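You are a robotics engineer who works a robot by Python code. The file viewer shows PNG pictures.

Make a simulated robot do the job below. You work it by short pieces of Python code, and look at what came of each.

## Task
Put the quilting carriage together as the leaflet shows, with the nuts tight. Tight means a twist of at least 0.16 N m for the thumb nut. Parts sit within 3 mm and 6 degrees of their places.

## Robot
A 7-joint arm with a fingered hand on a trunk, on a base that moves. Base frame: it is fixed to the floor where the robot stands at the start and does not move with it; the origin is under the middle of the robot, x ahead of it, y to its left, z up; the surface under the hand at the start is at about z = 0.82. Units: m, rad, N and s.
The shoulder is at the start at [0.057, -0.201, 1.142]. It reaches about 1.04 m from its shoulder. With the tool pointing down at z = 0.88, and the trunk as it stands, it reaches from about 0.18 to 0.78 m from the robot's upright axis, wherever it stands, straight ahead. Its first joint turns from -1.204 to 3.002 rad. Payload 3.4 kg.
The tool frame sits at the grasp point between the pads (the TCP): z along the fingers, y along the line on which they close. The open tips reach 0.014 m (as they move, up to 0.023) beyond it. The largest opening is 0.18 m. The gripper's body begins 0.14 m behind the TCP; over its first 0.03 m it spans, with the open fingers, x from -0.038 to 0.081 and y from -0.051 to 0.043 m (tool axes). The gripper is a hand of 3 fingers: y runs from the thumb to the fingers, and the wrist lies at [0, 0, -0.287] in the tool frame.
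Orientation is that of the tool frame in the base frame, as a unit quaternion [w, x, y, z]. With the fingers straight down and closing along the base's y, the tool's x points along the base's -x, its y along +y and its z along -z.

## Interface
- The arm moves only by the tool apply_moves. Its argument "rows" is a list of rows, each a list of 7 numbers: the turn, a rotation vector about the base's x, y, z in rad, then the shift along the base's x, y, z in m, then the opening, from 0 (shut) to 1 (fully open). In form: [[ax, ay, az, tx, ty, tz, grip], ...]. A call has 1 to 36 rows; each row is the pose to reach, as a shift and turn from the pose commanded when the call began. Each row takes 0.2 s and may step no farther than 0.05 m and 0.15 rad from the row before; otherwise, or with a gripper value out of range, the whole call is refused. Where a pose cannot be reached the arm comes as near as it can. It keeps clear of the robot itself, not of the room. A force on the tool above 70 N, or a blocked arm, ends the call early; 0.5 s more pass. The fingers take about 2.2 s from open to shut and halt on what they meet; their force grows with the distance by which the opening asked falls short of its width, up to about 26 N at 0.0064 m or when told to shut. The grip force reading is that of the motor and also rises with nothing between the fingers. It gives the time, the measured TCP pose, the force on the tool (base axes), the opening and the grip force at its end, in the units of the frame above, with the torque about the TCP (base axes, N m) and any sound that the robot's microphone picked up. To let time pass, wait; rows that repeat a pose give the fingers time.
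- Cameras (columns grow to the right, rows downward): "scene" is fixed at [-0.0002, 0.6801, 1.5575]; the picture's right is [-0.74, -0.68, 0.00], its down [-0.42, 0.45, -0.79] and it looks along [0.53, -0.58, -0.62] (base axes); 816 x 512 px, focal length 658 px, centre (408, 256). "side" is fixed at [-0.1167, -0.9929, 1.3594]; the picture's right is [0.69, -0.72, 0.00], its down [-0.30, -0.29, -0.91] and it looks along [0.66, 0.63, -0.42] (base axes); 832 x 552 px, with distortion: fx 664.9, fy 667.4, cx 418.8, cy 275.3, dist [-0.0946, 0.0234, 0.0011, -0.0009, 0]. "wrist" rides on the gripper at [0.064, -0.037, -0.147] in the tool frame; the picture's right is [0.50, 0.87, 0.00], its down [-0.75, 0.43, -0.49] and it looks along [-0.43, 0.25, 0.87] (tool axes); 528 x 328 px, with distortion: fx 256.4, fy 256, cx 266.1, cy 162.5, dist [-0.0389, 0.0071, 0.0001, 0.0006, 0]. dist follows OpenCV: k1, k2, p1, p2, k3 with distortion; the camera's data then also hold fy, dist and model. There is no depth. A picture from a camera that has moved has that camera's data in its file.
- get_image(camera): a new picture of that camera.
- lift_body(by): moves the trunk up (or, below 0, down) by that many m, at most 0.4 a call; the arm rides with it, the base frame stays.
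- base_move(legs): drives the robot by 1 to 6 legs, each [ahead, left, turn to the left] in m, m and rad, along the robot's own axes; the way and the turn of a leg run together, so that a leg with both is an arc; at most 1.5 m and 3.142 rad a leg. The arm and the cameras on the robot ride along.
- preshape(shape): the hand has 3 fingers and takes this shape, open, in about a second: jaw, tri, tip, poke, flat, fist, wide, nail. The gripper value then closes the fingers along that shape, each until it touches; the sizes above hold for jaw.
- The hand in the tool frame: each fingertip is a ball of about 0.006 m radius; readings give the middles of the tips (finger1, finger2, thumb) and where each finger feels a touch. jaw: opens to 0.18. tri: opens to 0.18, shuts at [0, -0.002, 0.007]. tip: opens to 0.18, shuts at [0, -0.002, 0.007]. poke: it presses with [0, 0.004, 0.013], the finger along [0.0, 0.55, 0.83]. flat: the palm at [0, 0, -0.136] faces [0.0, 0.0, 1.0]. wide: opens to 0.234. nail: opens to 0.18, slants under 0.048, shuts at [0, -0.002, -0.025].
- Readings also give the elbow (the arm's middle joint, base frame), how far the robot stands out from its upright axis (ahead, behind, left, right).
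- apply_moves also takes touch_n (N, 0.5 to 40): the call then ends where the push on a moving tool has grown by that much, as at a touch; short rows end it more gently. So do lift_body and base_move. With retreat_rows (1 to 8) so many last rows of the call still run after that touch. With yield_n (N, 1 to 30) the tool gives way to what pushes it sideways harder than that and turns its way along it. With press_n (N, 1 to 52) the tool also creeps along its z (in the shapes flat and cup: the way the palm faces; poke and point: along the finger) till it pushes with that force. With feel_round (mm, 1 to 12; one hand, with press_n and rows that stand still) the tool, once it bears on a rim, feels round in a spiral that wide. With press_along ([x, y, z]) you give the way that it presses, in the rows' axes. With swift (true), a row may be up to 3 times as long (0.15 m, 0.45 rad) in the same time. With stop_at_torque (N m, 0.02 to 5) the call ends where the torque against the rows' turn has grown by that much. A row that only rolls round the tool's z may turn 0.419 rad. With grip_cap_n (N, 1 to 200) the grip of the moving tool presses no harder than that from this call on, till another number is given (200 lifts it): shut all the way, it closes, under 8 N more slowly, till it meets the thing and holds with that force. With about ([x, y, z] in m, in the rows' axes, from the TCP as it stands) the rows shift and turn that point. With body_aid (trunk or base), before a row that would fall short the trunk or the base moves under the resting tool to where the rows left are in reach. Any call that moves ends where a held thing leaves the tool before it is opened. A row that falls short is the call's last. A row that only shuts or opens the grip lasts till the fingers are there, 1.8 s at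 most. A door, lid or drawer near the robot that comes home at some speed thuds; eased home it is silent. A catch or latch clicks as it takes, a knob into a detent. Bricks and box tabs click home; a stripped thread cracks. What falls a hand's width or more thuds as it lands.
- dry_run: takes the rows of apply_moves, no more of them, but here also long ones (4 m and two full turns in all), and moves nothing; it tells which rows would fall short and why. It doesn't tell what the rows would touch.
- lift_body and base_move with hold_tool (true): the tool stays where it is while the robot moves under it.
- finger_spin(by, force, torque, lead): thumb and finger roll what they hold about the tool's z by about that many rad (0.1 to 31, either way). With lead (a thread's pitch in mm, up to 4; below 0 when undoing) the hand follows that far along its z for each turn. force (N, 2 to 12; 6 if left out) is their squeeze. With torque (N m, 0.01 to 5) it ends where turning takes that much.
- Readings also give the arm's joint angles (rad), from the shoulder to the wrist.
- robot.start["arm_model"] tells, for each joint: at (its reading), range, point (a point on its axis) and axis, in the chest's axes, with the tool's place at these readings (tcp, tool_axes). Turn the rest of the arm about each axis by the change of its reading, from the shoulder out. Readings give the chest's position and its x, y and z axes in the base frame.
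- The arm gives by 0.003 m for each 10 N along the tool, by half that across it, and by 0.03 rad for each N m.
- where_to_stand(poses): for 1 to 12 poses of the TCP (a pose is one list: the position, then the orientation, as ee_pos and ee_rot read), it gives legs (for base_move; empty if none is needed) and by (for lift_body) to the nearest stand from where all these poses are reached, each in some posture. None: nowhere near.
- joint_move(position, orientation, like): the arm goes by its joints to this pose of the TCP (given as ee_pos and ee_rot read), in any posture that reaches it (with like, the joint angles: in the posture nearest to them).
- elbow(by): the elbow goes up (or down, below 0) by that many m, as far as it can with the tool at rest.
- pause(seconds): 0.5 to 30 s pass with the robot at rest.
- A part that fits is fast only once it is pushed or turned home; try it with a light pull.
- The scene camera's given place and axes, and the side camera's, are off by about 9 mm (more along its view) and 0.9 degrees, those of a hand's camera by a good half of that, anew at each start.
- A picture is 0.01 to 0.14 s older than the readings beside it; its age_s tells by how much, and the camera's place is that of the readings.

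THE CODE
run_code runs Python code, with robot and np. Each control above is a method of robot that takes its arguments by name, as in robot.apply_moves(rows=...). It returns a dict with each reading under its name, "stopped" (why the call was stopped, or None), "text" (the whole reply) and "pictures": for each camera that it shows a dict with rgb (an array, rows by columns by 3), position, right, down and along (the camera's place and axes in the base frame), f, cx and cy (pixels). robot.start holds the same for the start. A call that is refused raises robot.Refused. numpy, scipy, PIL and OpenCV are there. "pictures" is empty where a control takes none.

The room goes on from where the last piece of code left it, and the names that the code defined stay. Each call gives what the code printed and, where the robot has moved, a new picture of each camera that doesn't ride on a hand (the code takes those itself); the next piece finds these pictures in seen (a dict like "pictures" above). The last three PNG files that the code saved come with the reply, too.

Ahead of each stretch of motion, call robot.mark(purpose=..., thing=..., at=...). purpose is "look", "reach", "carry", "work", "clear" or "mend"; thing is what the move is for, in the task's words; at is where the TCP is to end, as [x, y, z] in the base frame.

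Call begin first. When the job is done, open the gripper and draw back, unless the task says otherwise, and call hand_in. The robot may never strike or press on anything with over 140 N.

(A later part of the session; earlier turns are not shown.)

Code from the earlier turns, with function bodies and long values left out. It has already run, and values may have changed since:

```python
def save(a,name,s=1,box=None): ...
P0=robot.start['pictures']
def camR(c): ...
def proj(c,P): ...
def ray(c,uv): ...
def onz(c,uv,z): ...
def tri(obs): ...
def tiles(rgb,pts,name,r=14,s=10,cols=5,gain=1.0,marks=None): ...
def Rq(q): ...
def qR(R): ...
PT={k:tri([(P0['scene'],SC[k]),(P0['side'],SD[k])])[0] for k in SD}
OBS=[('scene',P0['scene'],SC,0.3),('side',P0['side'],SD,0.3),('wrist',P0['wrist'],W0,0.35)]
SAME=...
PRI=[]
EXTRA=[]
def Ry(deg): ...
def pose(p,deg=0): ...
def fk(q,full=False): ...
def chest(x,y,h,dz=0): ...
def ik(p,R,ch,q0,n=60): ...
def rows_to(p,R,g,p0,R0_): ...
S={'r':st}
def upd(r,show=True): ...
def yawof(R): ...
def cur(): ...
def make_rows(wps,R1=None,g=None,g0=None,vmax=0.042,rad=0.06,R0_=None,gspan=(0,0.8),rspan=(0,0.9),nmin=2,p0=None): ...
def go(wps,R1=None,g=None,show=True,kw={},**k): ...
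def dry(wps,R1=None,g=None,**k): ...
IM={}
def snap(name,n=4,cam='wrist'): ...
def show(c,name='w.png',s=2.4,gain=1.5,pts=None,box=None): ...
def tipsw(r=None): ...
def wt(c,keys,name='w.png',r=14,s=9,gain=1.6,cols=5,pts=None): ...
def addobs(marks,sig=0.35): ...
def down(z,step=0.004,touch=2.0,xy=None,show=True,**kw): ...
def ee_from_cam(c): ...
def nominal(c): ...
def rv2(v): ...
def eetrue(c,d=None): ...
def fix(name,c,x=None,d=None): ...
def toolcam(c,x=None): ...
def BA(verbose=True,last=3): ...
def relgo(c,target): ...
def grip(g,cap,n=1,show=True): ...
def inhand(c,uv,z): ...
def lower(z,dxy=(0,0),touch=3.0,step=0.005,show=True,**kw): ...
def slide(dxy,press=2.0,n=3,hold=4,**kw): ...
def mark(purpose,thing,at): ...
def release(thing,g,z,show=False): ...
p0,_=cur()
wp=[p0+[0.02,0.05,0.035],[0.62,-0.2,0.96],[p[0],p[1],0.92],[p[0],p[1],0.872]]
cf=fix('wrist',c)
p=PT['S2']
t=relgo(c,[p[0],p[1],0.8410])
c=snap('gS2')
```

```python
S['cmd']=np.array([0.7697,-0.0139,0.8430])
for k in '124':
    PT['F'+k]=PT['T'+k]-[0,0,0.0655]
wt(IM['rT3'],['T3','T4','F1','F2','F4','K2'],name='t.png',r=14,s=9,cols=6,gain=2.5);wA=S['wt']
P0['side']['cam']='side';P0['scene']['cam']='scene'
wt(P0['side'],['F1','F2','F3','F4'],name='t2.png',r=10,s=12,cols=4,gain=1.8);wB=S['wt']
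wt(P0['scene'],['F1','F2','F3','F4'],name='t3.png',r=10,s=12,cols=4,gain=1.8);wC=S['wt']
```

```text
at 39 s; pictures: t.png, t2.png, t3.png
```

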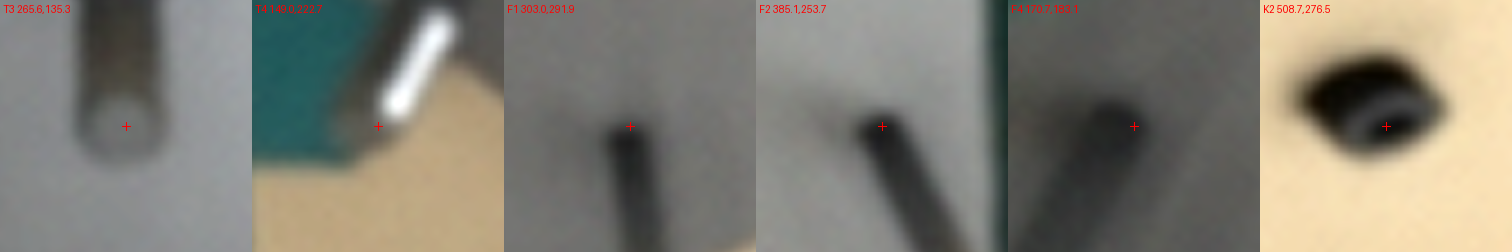

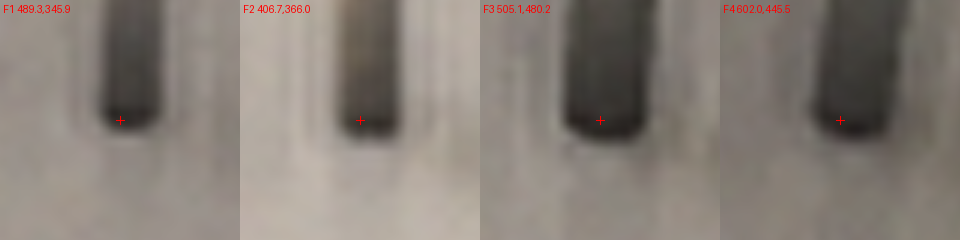

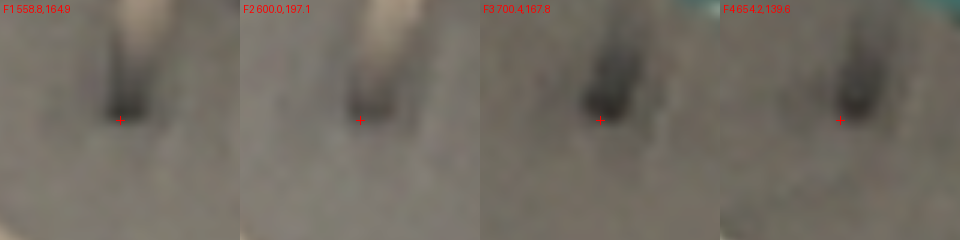

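```python
S['wt']=wA;addobs({'T3':(121,124),'T4':(364,130),'F1':(628,138),'F2':(881,130),'F4':(1116,128),'K2':(1386,121)},0.45)
S['wt']=wB;addobs({'F1':(130,117),'F2':(370,124),'F4':(850,120)},0.3)
S['wt']=wC;addobs({'F1':(126,112),'F2':(369,113),'F3':(605,112),'F4':(855,111)},0.5)
EXTRA.clear()
EXTRA.append(lambda C,P:np.concatenate([((P['F'+k]-P['T'+k])[:2])/0.0003 for k in '1234']))
EXTRA.append(lambda C,P:np.r_[(P['T1']+P['T3']-P['T2']-P['T4'])/0.0002,(P['T1']-P['T2'])@(P['T3']-P['T2'])/0.27/0.0002])
SAME.append(['F1','F2','F3','F4']);PRI.append(('F3',2,0.8388,0.0007));PRI.append(('T3',2,0.904,0.0007))
SDV=BA()
for k in ['T1','T2','T3','T4','F1','F2','F3','F4']: print(k,PT[k].round(4),(SDV[k]*1000).round(1))
print(np.linalg.norm(PT['T1']-PT['T2']),np.linalg.norm(PT['T3']-PT['T2']))
# from here on all rows are built from the tracked commanded pose
def send(rows,show=True,**kw):
    r=robot.apply_moves(rows=rows,**kw);upd(r,show);c0=S['cmd'].copy();S['g']=rows[-1][6]
    if r['stopped'] or 'press_n' in kw:
        S['cmd']=c0+np.array(rows[-1][3:6]);S['cmd'][2]=r['ee_pos'][2]
    else: S['cmd']=c0+np.array(rows[-1][3:6])
    if show: print('    err',((cur()[0]-S['cmd'])*1000).round(1))
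    return r
def go(wps,R1=None,g=None,show=True,kw={},pre=[],**k):
    rows,R1,g=make_rows(wps,R1,g,p0=S['cmd'],**k);rows=pre+rows
    assert len(rows)<=36,len(rows)
    r=send(rows,show,**kw);S['Rc']=R1
    return r
def lower(z,dxy=(0,0),touch=3.0,step=0.005,show=True,**kw):
    p=S['cmd'];n=max(1,int(np.ceil(abs(p[2]-z)/step)));dz=z-p[2]
    return send([[0,0,0,float(dxy[0]),float(dxy[1]),float(dz*i/n),S['g']] for i in range(1,n+1)],show,touch_n=touch,**kw)
def slide(dxy,press=2.0,n=3,hold=4,**kw):
    return send([[0,0,0,float(dxy[0]*min(1,i/n)),float(dxy[1]*min(1,i/n)),0,S['g']] for i in range(1,n+hold+1)],press_n=press,**kw)
def release(thing,g,z,show=False):
    p=S['cmd'];mark('clear',thing,[p[0],p[1],z])
    return go([[p[0],p[1],z]],g=g,g0=g,vmax=0.03,nmin=3,pre=[[0,0,0,0,0,0,g]],show=show)
hh=inhand(c,(267.6,149.4),0.0043);print(hh)
def over(k,hh,R): return PT[k]-R@np.r_[hh[:2],0]
T=over('T2',hh,Ry(0));p0=S['cmd']
mark('carry','steel spacer',[T[0],T[1],0.855])
go([p0+[-0.005,0,0.08],[0.6,-0.2,0.96],[T[0],T[1],0.97],[T[0],T[1],0.926]],Ry(0),rad=0.05,vmax=0.044)
c=snap('hT2',n=6);show(c,'w.png',s=8,gain=2.5,box=(205,90,325,195))
```

```text
wrist [ 10.6 -12.5  -0.7  -2.2  -2.6  -2.9] [1.4 1.1 1.  0.6 0.7 0.6]
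wrist 6 rms 0.27 K2 [0.  0.5] [ 0.4  0.6 -0.3 -0.1  0.4 -0.5]
side 3 rms 0.29 F2 [-0.4 -0.3] 
scene 4 rms 0.39 F4 [-0.8  0.3] 
T1 [ 0.6125 -0.4591  0.9039] [0.8 0.7 0.5]
T2 [ 0.4808 -0.4088  0.9038] [0.7 0.7 0.5]
T3 [ 0.3843 -0.6609  0.9039] [0.7 0.7 0.5]
T4 [ 0.5162 -0.7112  0.9041] [0.8 0.7 0.5]
F1 [ 0.6126 -0.4593  0.8391] [0.8 0.8 0.5]
F2 [ 0.4809 -0.409   0.8391] [0.7 0.8 0.5]
F3 [ 0.3843 -0.6612  0.8391] [0.7 0.7 0.5]
F4 [ 0.5163 -0.7116  0.8392] [0.8 0.7 0.5]
0.14106224162784525 0.2699349357075596
[-0.00010642  0.00113615  0.0043    ]
t 43.8 p [ 0.4802 -0.4092  0.9259] yaw -0.0 tilt [-6.  2.] F [0.0, -0.4, 0.1] M [0.0, -0.03, -0.06] open 0.0157 gf 13.9 stopped None
    fingertips: [[0.0119, 0.007, 0.0073], [-0.0107, 0.0071, 0.0072], [-0.0004, -0.0127, 0.0059]]
    touch: [[0.0079, 0.0058, 0.0069], [-0.0085, 0.0066, 0.0072], [0.0002, -0.0084, 0.0056]]
    joint angles: [1.723, 1.356, -1.4, 1.752, -1.532, 1.765, 1.972]
    joints allow a turn about the tool's z of: [1.047, -4.887]
    err [-0.5  0.7 -0.1]
at 44 s; pictures: scene, side, w.png
```

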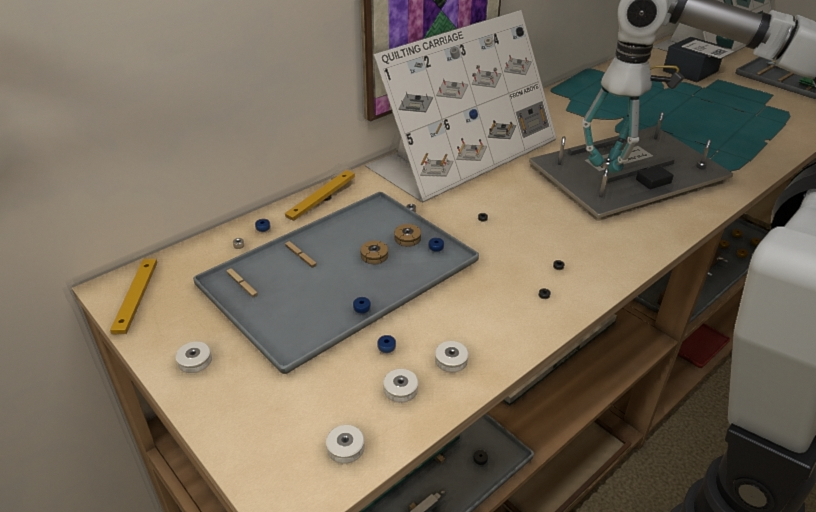

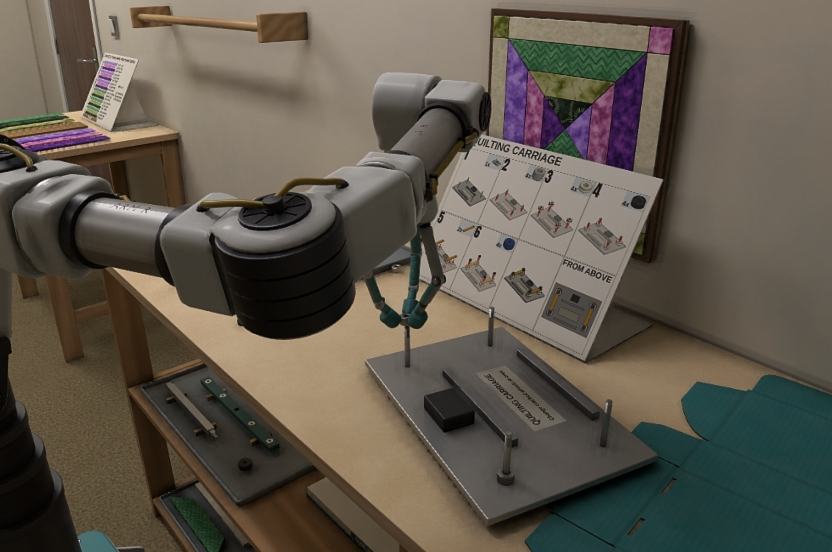

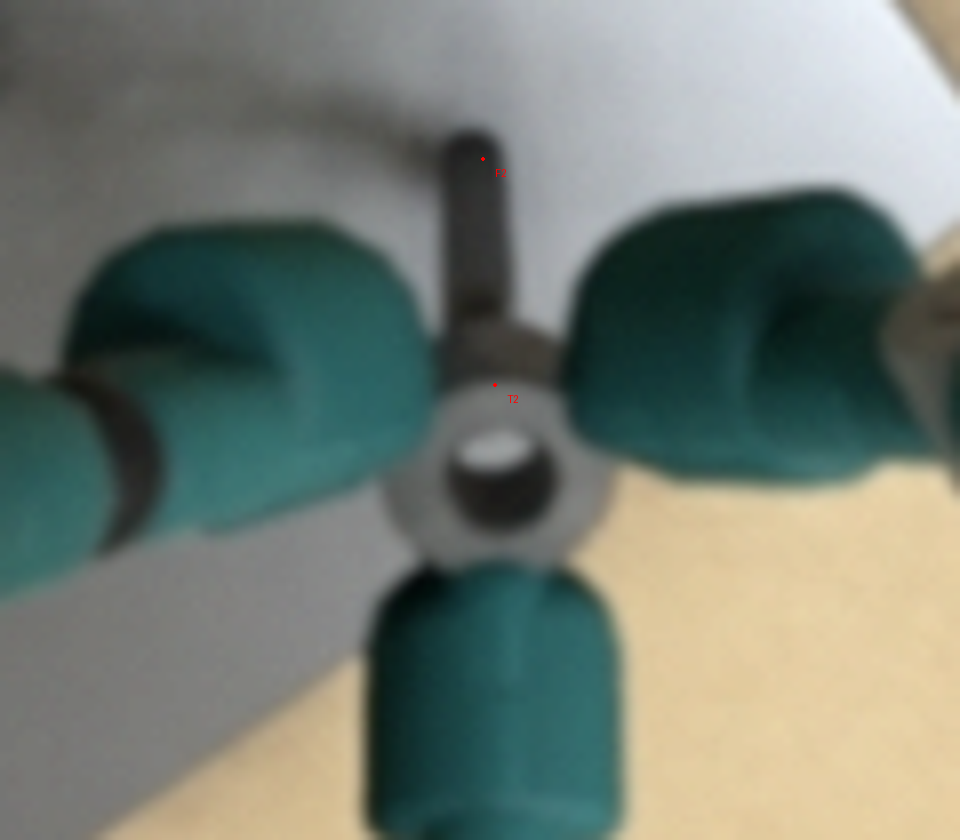

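```python
def align(c,k,foot,hole,ztop,th,zfoot=None):
    if foot is not None and zfoot is None:
        OBS.append(('wrist',c,{'F'+k:foot},0.3));BA(last=1)
    pe,Re=eetrue(c);hh=inhand(c,hole,ztop);hb=pe+Re@(hh+[0,0,th]);stud=PT['T'+k].copy()
    if foot is not None:
        f=onz(fix('wrist',c),foot,PT['F'+k][2] if zfoot is None else zfoot);print('foot seen - stud',((f-stud)*1000)[:2].round(1))
    d=stud-hb;print('inhand',(hh*1000).round(1),'ee-cmd',((pe-S['cmd'])*1000).round(1),'needed',(d*1000).round(1));return d
d=align(c,'2',(264.0,109.75),(267.6,149.9),0.0043,0.012)
lower(0.851,d[:2],touch=4)
c=snap('i');show(c,'w.png',s=8,gain=2.5,box=(205,90,325,195))
```

```text
wrist [ 10.5 -12.5  -0.8  -2.1  -2.7  -2.8] [1.4 1.1 1.  0.6 0.7 0.6]
wrist 1 rms 0.16 F2 [ 0.2 -0. ] [ 0.2  0.1  0.  -0.3  0.5 -0. ]
foot seen - stud [ 0.3 -0.6]
inhand [-0.4  1.3  4.3] ee-cmd [-0.3  0.6  0.1] needed [ 0.2 -1.2 -6.1]
t 47.8 p [ 0.4812 -0.4102  0.8553] yaw -0.0 tilt [-6.  2.] F [0.0, 0.0, 0.4] M [0.03, 0.04, -0.01] open 0.0167 gf 14.1 stopped stopped in row 16: the force on the tool changed by as much as was asked; the commanded pose now lies on the row's line, as far along as the tool got
    fingertips: [[0.0119, 0.007, 0.0073], [-0.0107, 0.0071, 0.0072], [-0.0003, -0.0129, 0.0052]]
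    touch: [[0.0088, 0.0053, 0.0076], [-0.0088, 0.0066, 0.0065], [-0.0005, -0.0087, 0.0065]]
    joint angles: [1.651, 1.375, -1.503, 1.768, -1.578, 1.597, 1.965]
    joints allow a turn about the tool's z of: [1.047, -4.887]
    stopped in row 16: the force on the tool changed by as much as was asked; the commanded pose now lies on the row's line, as far along as the tool got
    err [0.4 0.9 0. ]
at 48 s; pictures: scene, side, w.png
```

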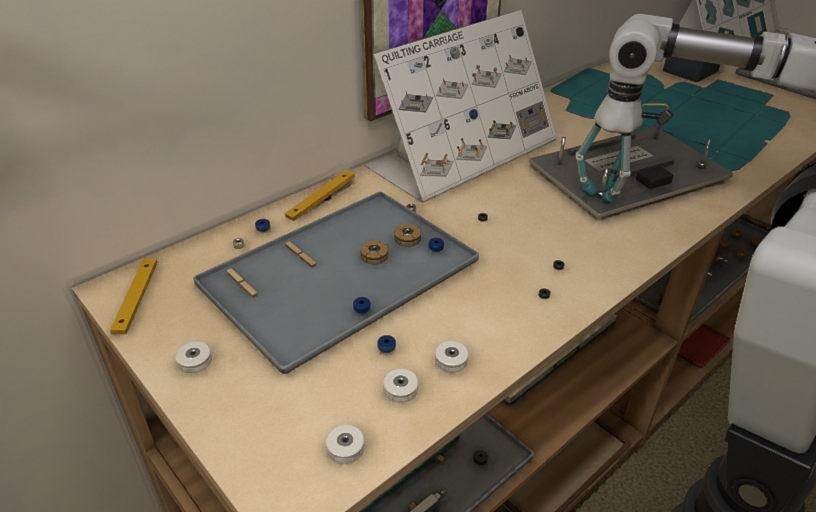

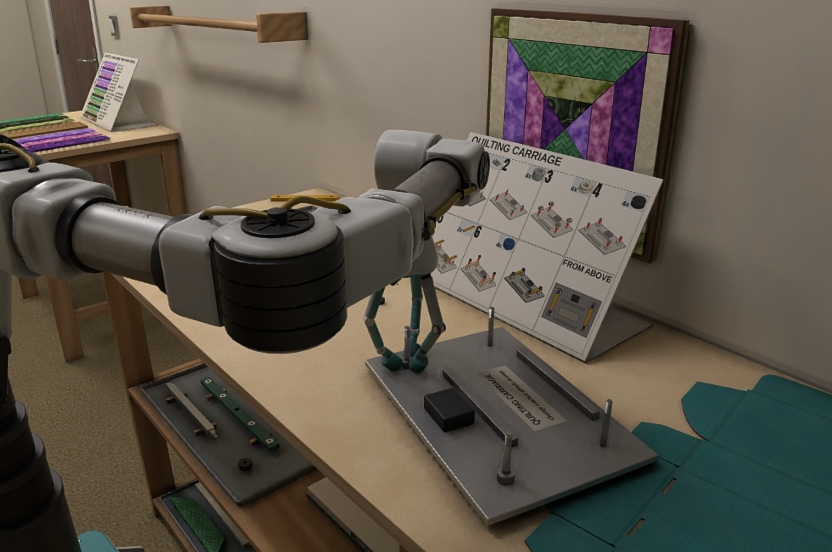

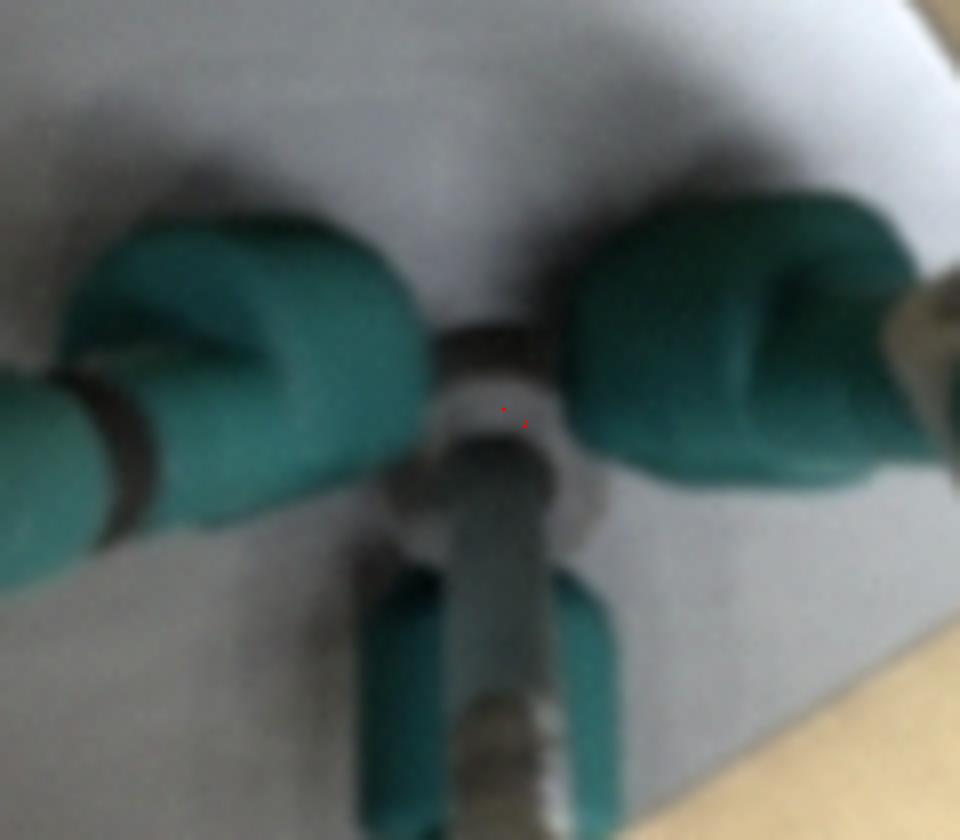

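```python
release('steel spacer',0.172,0.935)
c=snap('rT2')
nrm=np.array([np.cos(np.radians(85)),np.sin(np.radians(85)),0]);p=PT['S1']-0.0072*nrm;p0=S['cmd']
mark('reach','steel spacer',[p[0],p[1],0.836])
go([[0.60,-0.25,0.955],[p[0]-0.015,p[1],0.92],[p[0],p[1],0.862]],Ry(-5),rad=0.06,vmax=0.044)
c=snap('hS1',n=6);show(c,'w.png',s=5,gain=2,box=(150,60,390,240),pts={**PT,**{f't{i}':q-[0,0,0.022] for i,q in enumerate(tipsw())}})
show(IM['rT2'],'r.png')
```

```text
t 53.7 p [ 0.7384 -0.1335  0.8617] yaw -4.8 tilt [-6.1 -1.7] F [0.2, -0.7, 1.5] M [0.0, -0.01, 0.03] open 0.0307 gf 0.1 stopped None
    fingertips: [[0.0194, 0.011, 0.0076], [-0.0195, 0.0108, 0.0075], [-0.0003, -0.0222, 0.008]]
    joint angles: [1.688, 0.375, -1.485, 0.822, -1.637, 1.625, 2.1]
    joints allow a turn about the tool's z of: [0.873, -5.061]
    err [ 0.1 -0.5 -0.3]
at 54 s; pictures: scene, side, w.png, r.png
```

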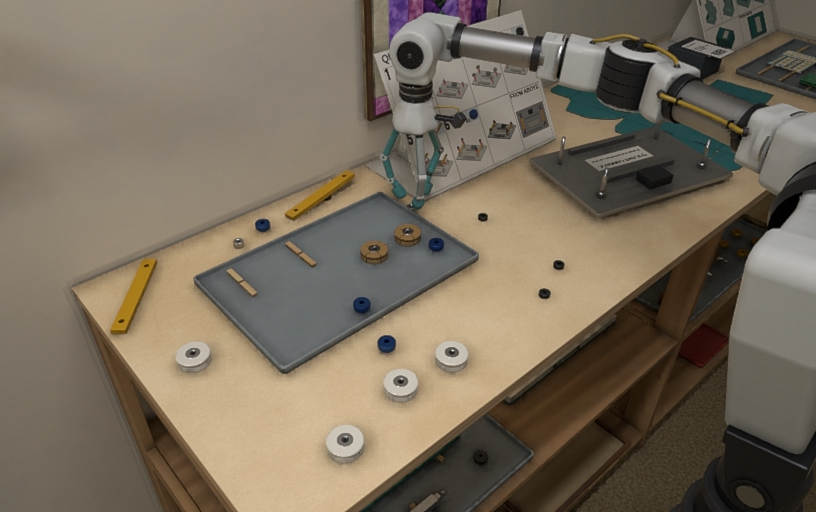

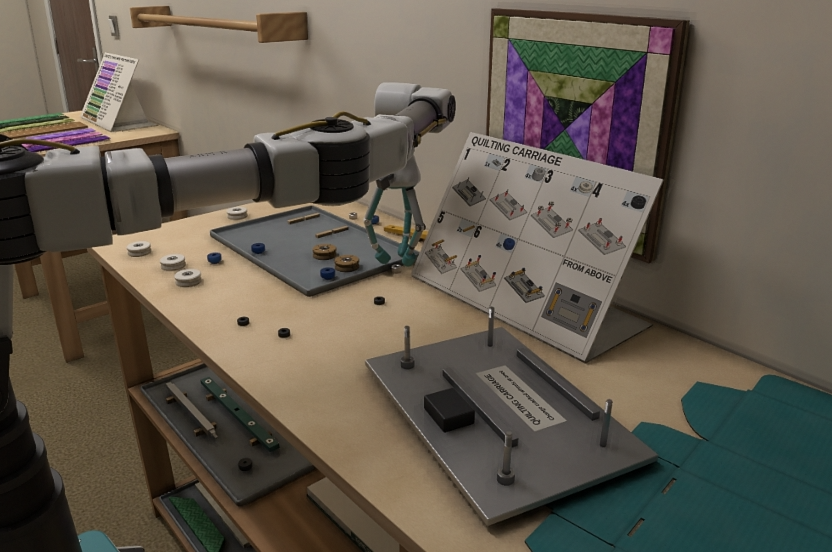

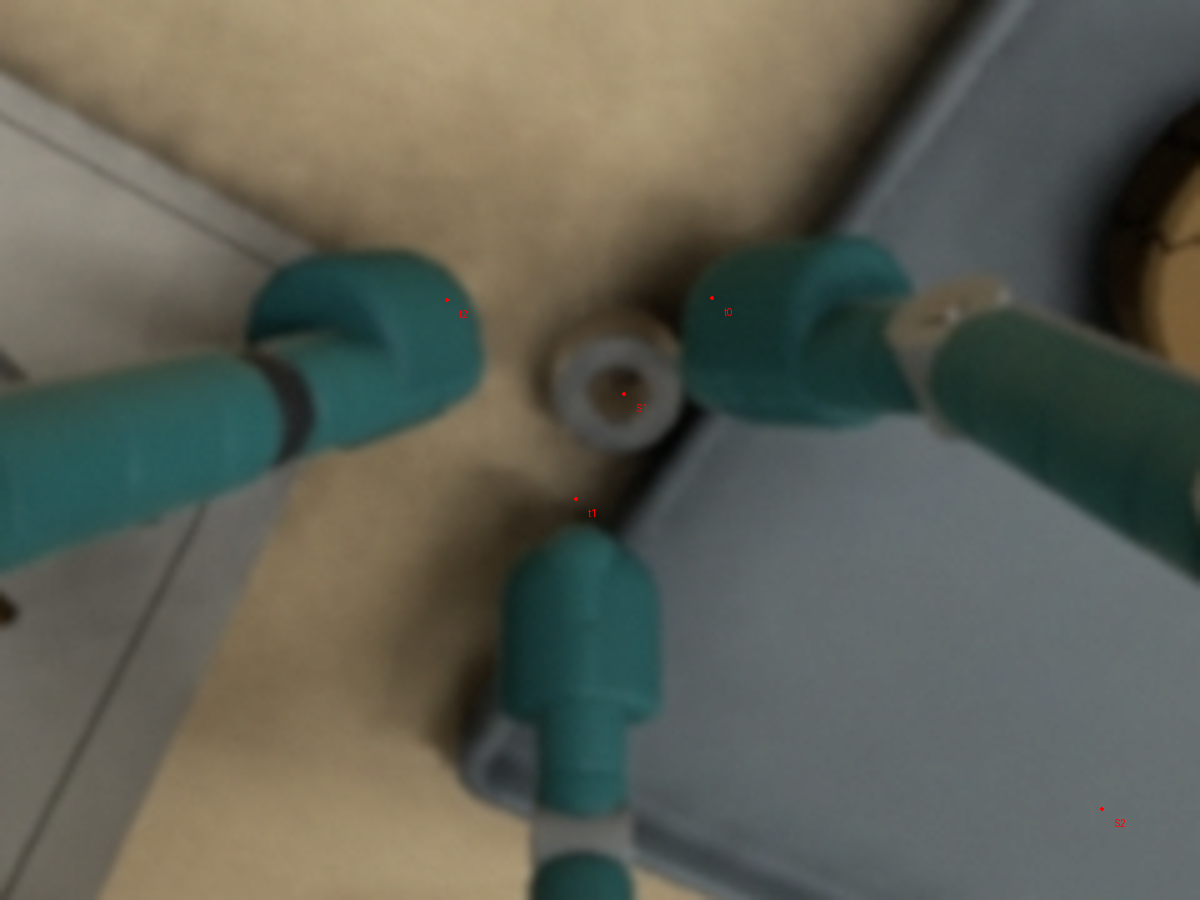

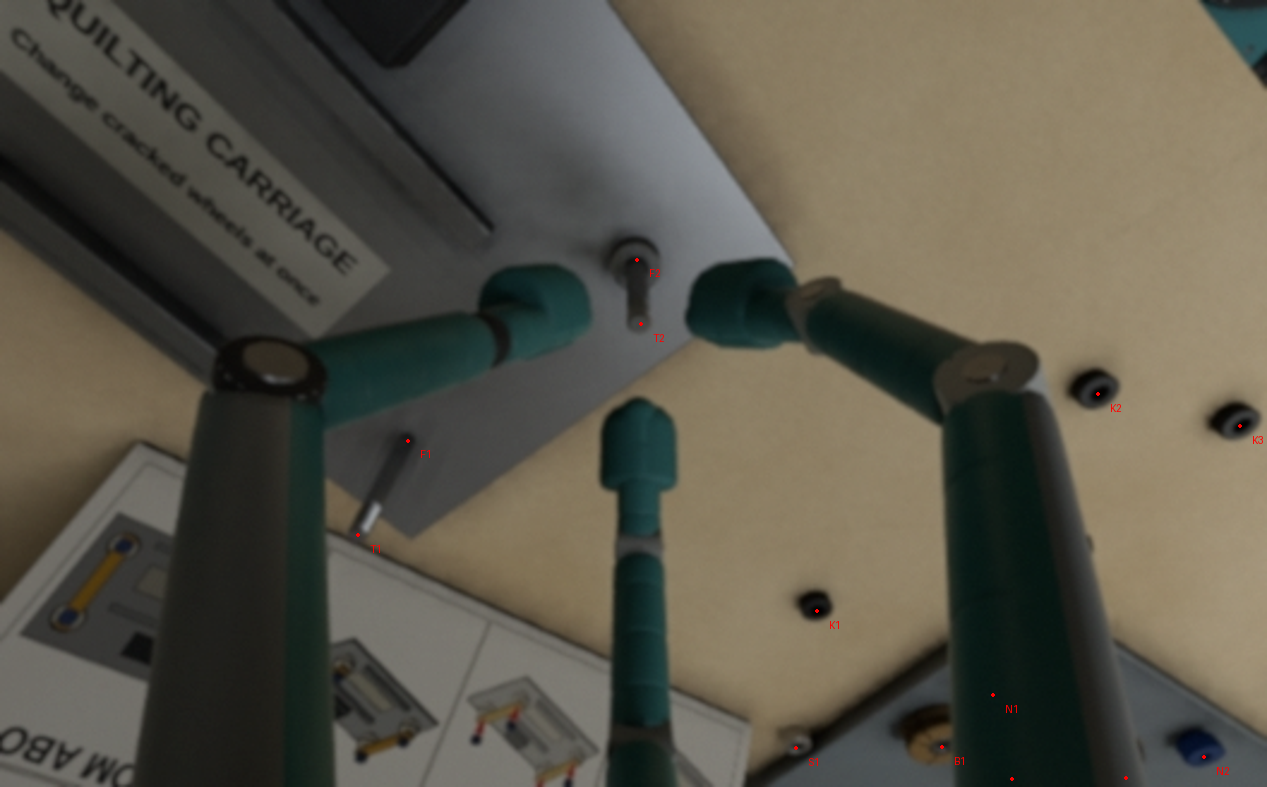

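```python
OBS.append(('wrist',c,{'S1':(273.5,138.6)},0.3));BA(last=1);cf=fix('wrist',c);pe,Re=eetrue(c)
s1=onz(cf,(273.5,138.6),0.8332)
edge=onz(cf,np.array([(1000,0),(850,205),(697,415),(622,525)])/5+[150,60],0.835)
print('edge dist',((edge-s1)@nrm*1000).round(1))
tp=np.array(S['r']['fingertips'])@Re.T+pe
tan=np.array([nrm[1],-nrm[0],0])
print('tips n',((tp-s1)@nrm*1000).round(1),'t',((tp-s1)@tan*1000).round(1),'tcp',((pe-s1)@nrm*1000).round(1),((pe-s1)@tan*1000).round(1))
```

```text
wrist [ 10.3 -12.2  -0.7  -2.   -2.6  -2.9] [1.3 1.1 1.  0.6 0.7 0.6]
wrist 1 rms 0.1 S1 [0.1 0. ] [ 0.1  0.   0.  -0.2  0.4  0. ]
edge dist [13.3 12.5 11.8 12. ]
tips n [  4.1   4.  -29. ] t [-19.5  19.4   0.3] tcp -6.8 -0.0
at 54 s; pictures: none, as the robot has not moved
```

```python
lower(0.836,-0.0005*nrm[:2],touch=1.5,step=0.003)
c=snap('dS1',n=6);show(c,'w.png',s=5,gain=2,box=(150,60,390,240),pts={**PT,**{f't{i}':q for i,q in enumerate(tipsw())}})
b=snap('b',cam='side');show(b,'s.png',s=10,gain=1.6,box=(350,220,450,300),pts={})
```

```text
t 55.9 p [ 0.7375 -0.1324  0.8437] yaw -4.8 tilt [-6.1 -1.7] F [-0.4, -0.7, 0.5] M [0.0, -0.02, -0.02] open 0.0307 gf 0.1 stopped stopped in row 8: the force on the tool changed by as much as was asked; the commanded pose now lies on the row's line, as far along as the tool got
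    fingertips: [[0.0191, 0.0102, 0.007], [-0.0184, 0.01, 0.0073], [-0.0003, -0.0222, 0.008]]
    touch: [[0.0256, 0.0189, 0.0077], [-0.0254, 0.0185, 0.0072], -]
    joint angles: [1.663, 0.374, -1.491, 0.822, -1.646, 1.6, 2.1]
    joints allow a turn about the tool's z of: [0.873, -5.061]
    stopped in row 8: the force on the tool changed by as much as was asked; the commanded pose now lies on the row's line, as far along as the tool got
    err [-0.7  1.1  0. ]
at 56 s; pictures: scene, side, w.png, s.png
```

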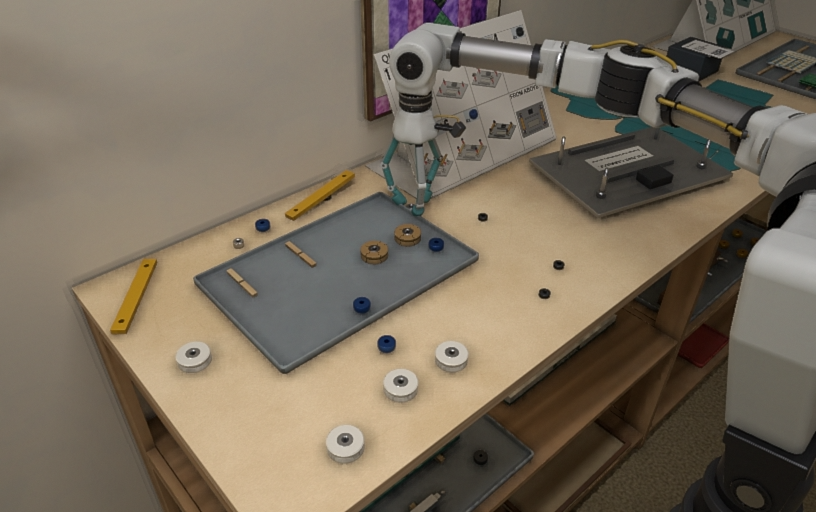

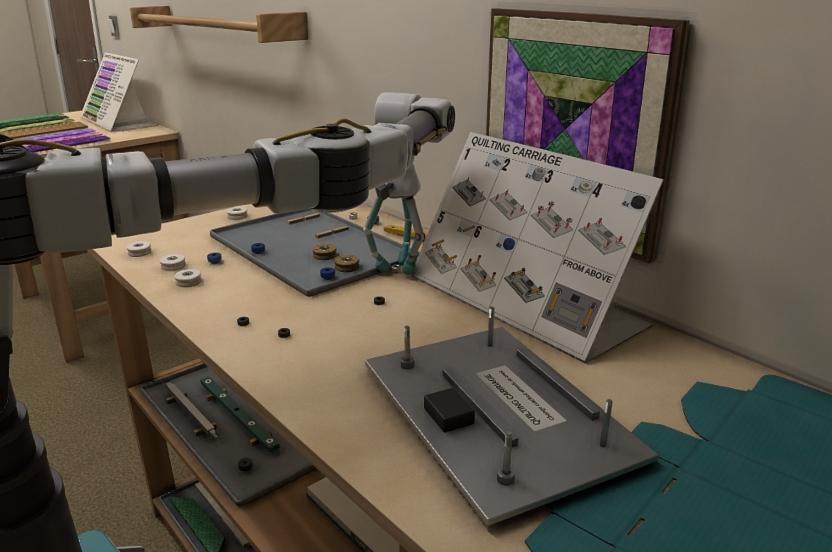

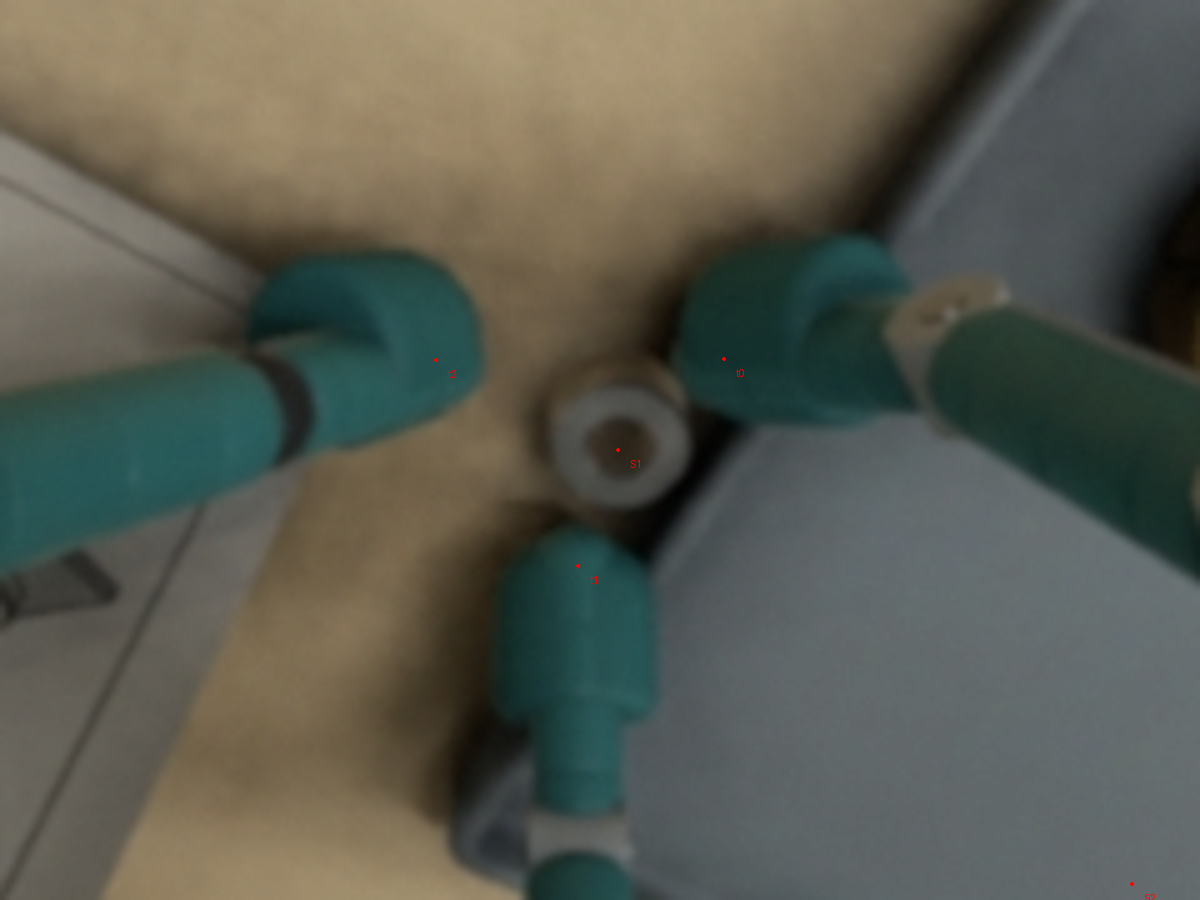

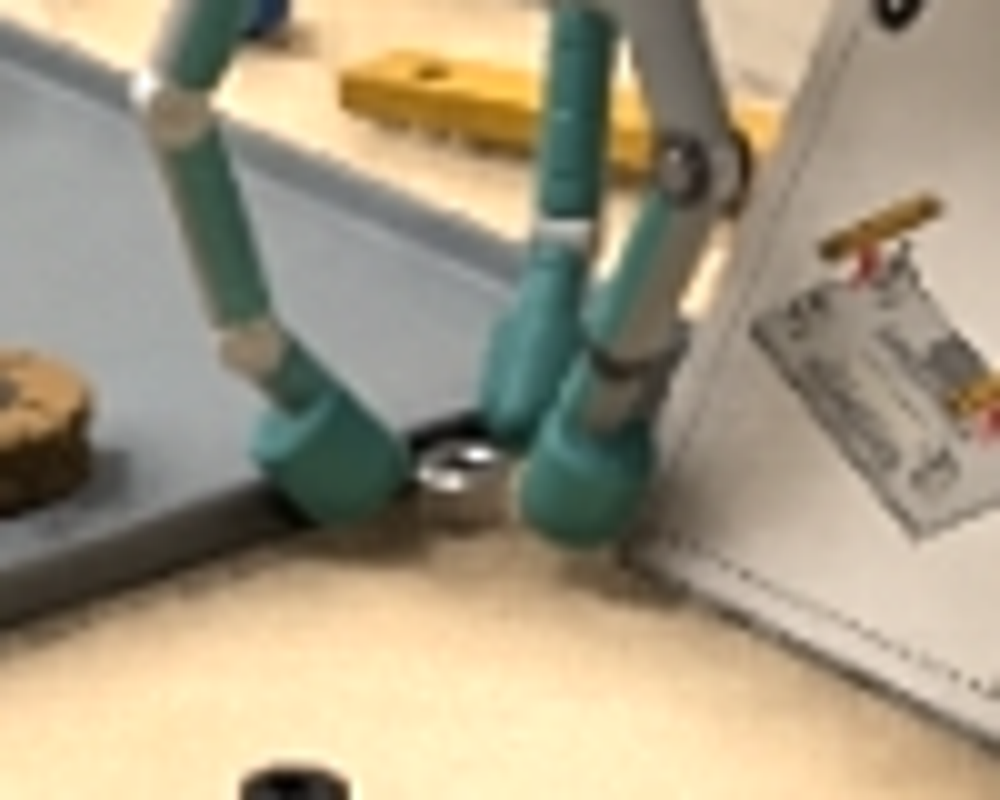

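```python
mark('work','steel spacer',S['cmd']-0.0075*nrm+[0,0,-0.0075])
def row(d,g): return [0,0,0,float(d[0]),float(d[1]),float(d[2]),float(g)]
ez=np.array([0,0,1.])
rows=[row(0.0007*nrm,0.15),row(0.0014*nrm,0.127),row(0.0014*nrm,0.127),row(-0.0015*nrm-0.0003*ez,0.127),row(-0.0045*nrm-0.002*ez,0.127),row(-0.0065*nrm-0.0045*ez,0.127),row(-0.0075*nrm-0.007*ez,0.127)]
send(rows,touch_n=8)
c=snap('dS1',n=6);show(c,'w.png',s=5,gain=2,box=(150,60,390,240),pts={**PT,**{f't{i}':q for i,q in enumerate(tipsw())}})
```

```text
t 58.2 p [ 0.7365 -0.1399  0.8379] yaw -4.8 tilt [-6.1 -1.7] F [0.5, 0.0, 0.3] M [-0.03, -0.04, -0.01] open 0.0223 gf 0.0 stopped None
    fingertips: [[0.0161, 0.0095, 0.0083], [-0.0157, 0.0084, 0.0077], [0.0, -0.018, 0.007]]
    joint angles: [1.655, 0.387, -1.492, 0.829, -1.648, 1.592, 2.093]
    joints allow a turn about the tool's z of: [0.873, -5.061]
    err [-1.1  1.1  1.2]
at 58 s; pictures: scene, side, w.png
```

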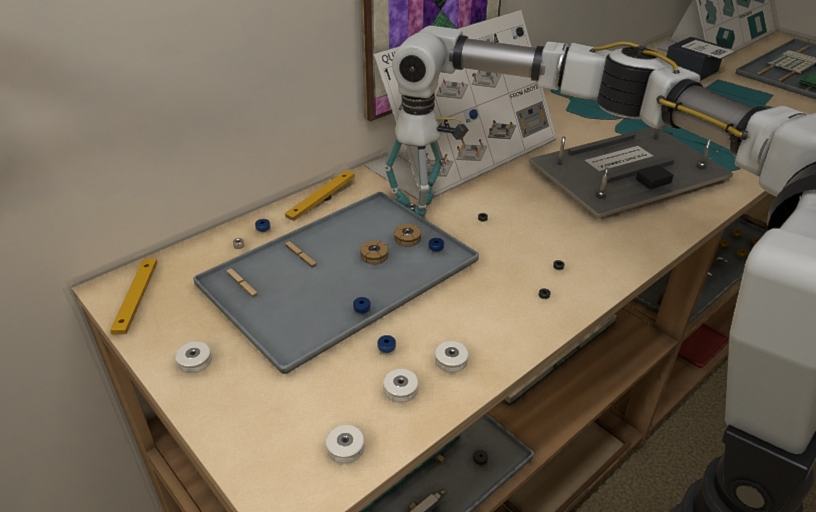

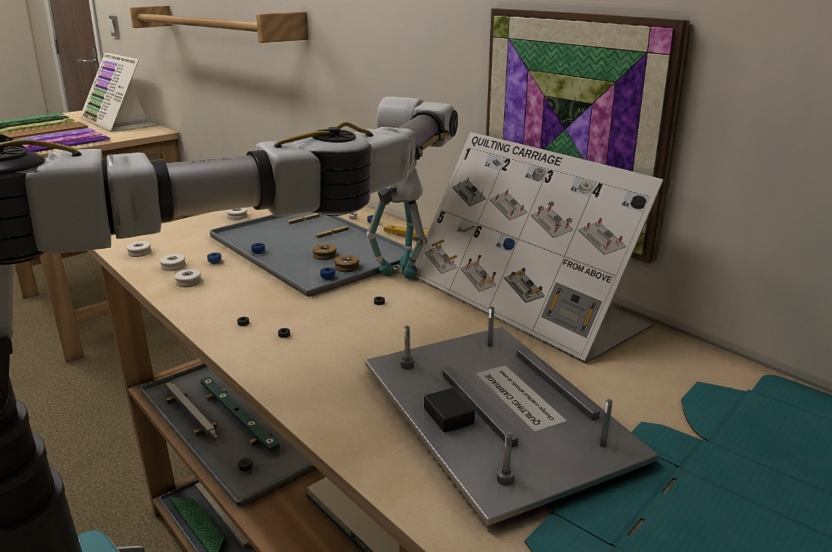

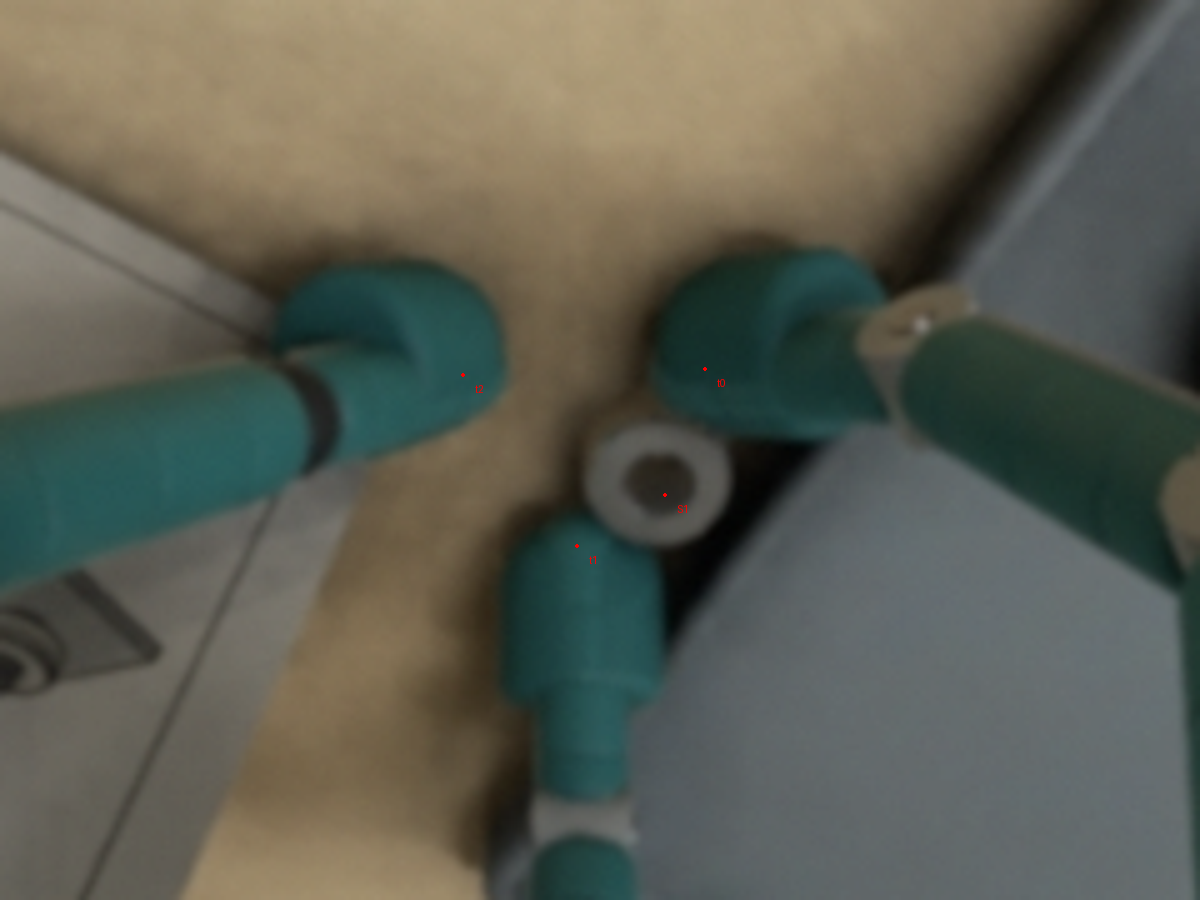

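```python
pe,Re=eetrue(c);hh=inhand(c,(150+659/5,60+484/5),pe[2]-0.8332);print(pe,hh)
cf=fix('wrist',c);edge=onz(cf,np.array([(1185,0),(975,260),(830,445),(680,630)])/5+[150,60],0.8358)
print('rim from tcp',((edge-pe)@nrm*1000).round(1))
print('dia',np.linalg.norm(inhand(c,(150+586/5,60+484/5),hh[2])-inhand(c,(150+733/5,60+484/5),hh[2])))
```

```text
[ 0.73668687 -0.14000247  0.83692447] [0.00016701 0.01220491 0.00372447]
rim from tcp [29.2 28.  27.6 26.5]
dia 0.019919464750522396
at 58 s; pictures: none, as the robot has not moved
```

```python
mark('reach','steel spacer',S['cmd']+0.005*nrm)
send([row(0.001*nrm,0.15),row(0.003*nrm,0.15),row(0.0042*nrm,0.15),row(0.0048*nrm,0.13)],touch_n=6)
grip(0,12)
c=snap('gS1',n=6);show(c,'w.png',s=5,gain=2,box=(150,60,390,240),pts={**PT,**{f't{i}':q for i,q in enumerate(tipsw())}})
```

```text
t 59.8 p [ 0.7366 -0.135   0.8359] yaw -4.8 tilt [-6.1 -1.7] F [0.9, 0.0, 0.7] M [-0.02, 0.0, 0.01] open 0.0232 gf 0.0 stopped None
    fingertips: [[0.0161, 0.0095, 0.0083], [-0.0157, 0.0084, 0.0077], [-0.0002, -0.0183, 0.007]]
    joint angles: [1.655, 0.377, -1.492, 0.82, -1.648, 1.59, 2.094]
    joints allow a turn about the tool's z of: [0.873, -5.061]
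    err [-1.4  1.2 -0.8]
t 61.8 p [ 0.7373 -0.1333  0.8362] yaw -4.8 tilt [-6.1 -1.7] F [0.0, -0.6, 0.0] M [0.02, 0.0, -0.04] open 0.0001 gf 0.1 stopped stopped in row 1: the held thing left the tool; the commanded pose is now the measured one
    mean force: [0.1, -0.09, 0.04]
    fingertips: [[0.0093, 0.0041, 0.0085], [-0.0087, 0.0045, 0.0086], [0.0002, -0.0028, 0.0065]]
    joint angles: [1.655, 0.377, -1.492, 0.82, -1.648, 1.59, 2.096]
    joints allow a turn about the tool's z of: [0.873, -5.061]
    stopped in row 1: the held thing left the tool; the commanded pose is now the measured one
at 62 s; pictures: scene, side, w.png
```

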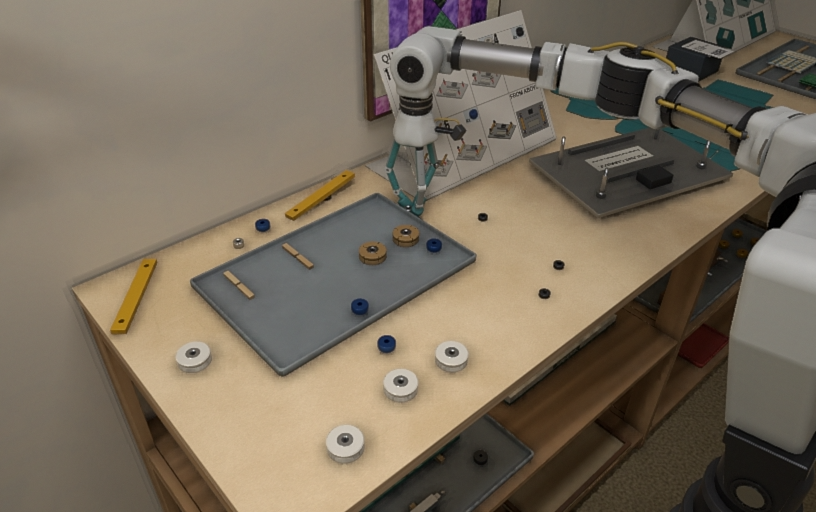

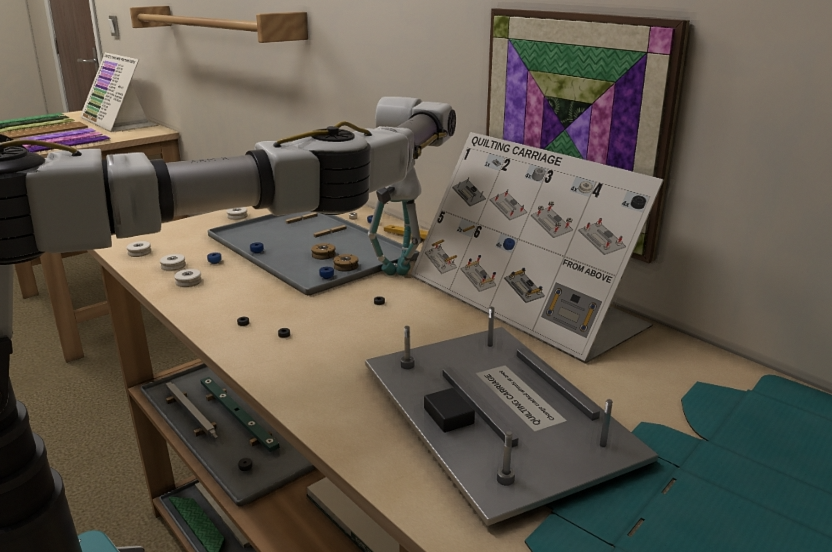

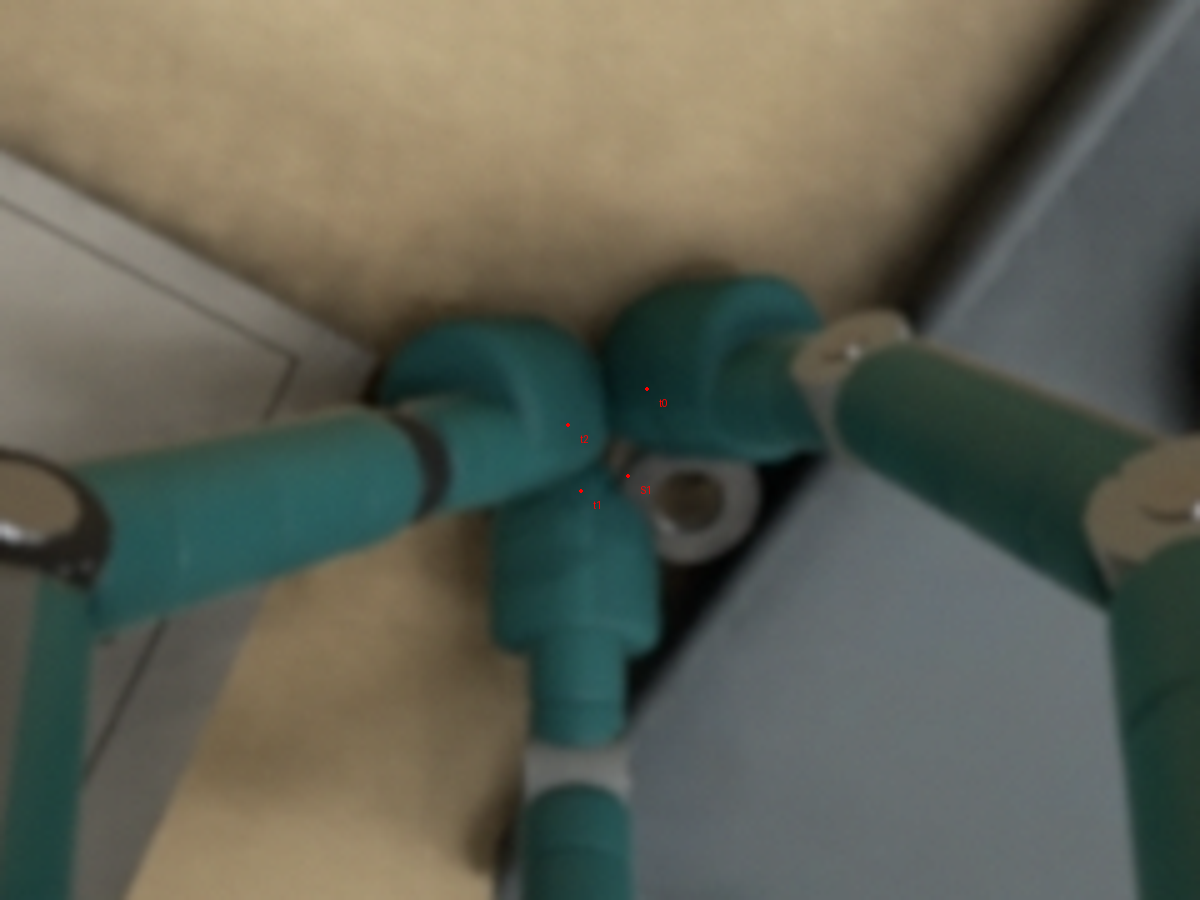

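```python
S['cmd']=np.array(S['r']['ee_pos'])+[0.001,-0.001,0];S['g']=0.0
pe,Re=eetrue(c);cf=fix('wrist',c);s1=onz(cf,(150+690/5,60+500/5),0.8332);print(s1,pe)
edge=onz(cf,np.array([(1180,10),(930,320),(830,462),(640,720)])/5+[150,60],0.8358);print('rim',((edge-s1)@nrm*1000).round(1))
f2=np.array([-0.0154,0.0089,0.007]);t=s1-Ry(-5)@f2;t[2]=0.8505;print(t)
mark('mend','steel spacer',[t[0],t[1],0.845])
p0=S['cmd'];t[:2]+=[0.0007,-0.0008]
go([p0+[0,-0.001,0.017],t+[0,0,0.003],t],g=0.13,gspan=(0.35,0.8),rad=0.008,vmax=0.008)
c=snap('mS1',n=6);show(c,'w.png',s=5,gain=2,box=(150,60,390,240),pts={'s1':s1,**{f't{i}':q*[1,1,0]+[0,0,0.8332] for i,q in enumerate(tipsw())}})
print(tipsw()[1]-s1)
```

```text
[ 0.73844972 -0.1170266   0.8332    ] [ 0.73751932 -0.13393533  0.8362698 ]
rim [12.3 10.9 11.9 12.9]
[ 0.72233264 -0.12455054  0.8505    ]
t 63.8 p [ 0.7217 -0.1246  0.8513] yaw -4.8 tilt [-6.1 -1.7] F [0.1, -0.3, -0.4] M [0.02, -0.01, -0.04] open 0.0236 gf 0.1 stopped None
    fingertips: [[0.0156, 0.0089, 0.0066], [-0.016, 0.0087, 0.0067], [-0.0006, -0.0176, 0.0076]]
    joint angles: [1.669, 0.405, -1.487, 0.911, -1.641, 1.614, 2.159]
    joints allow a turn about the tool's z of: [0.873, -5.061]
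    err [-1.3  0.8  0.8]
[-0.00011702 -0.00025887  0.01128597]
at 64 s; pictures: scene, side, w.png
```

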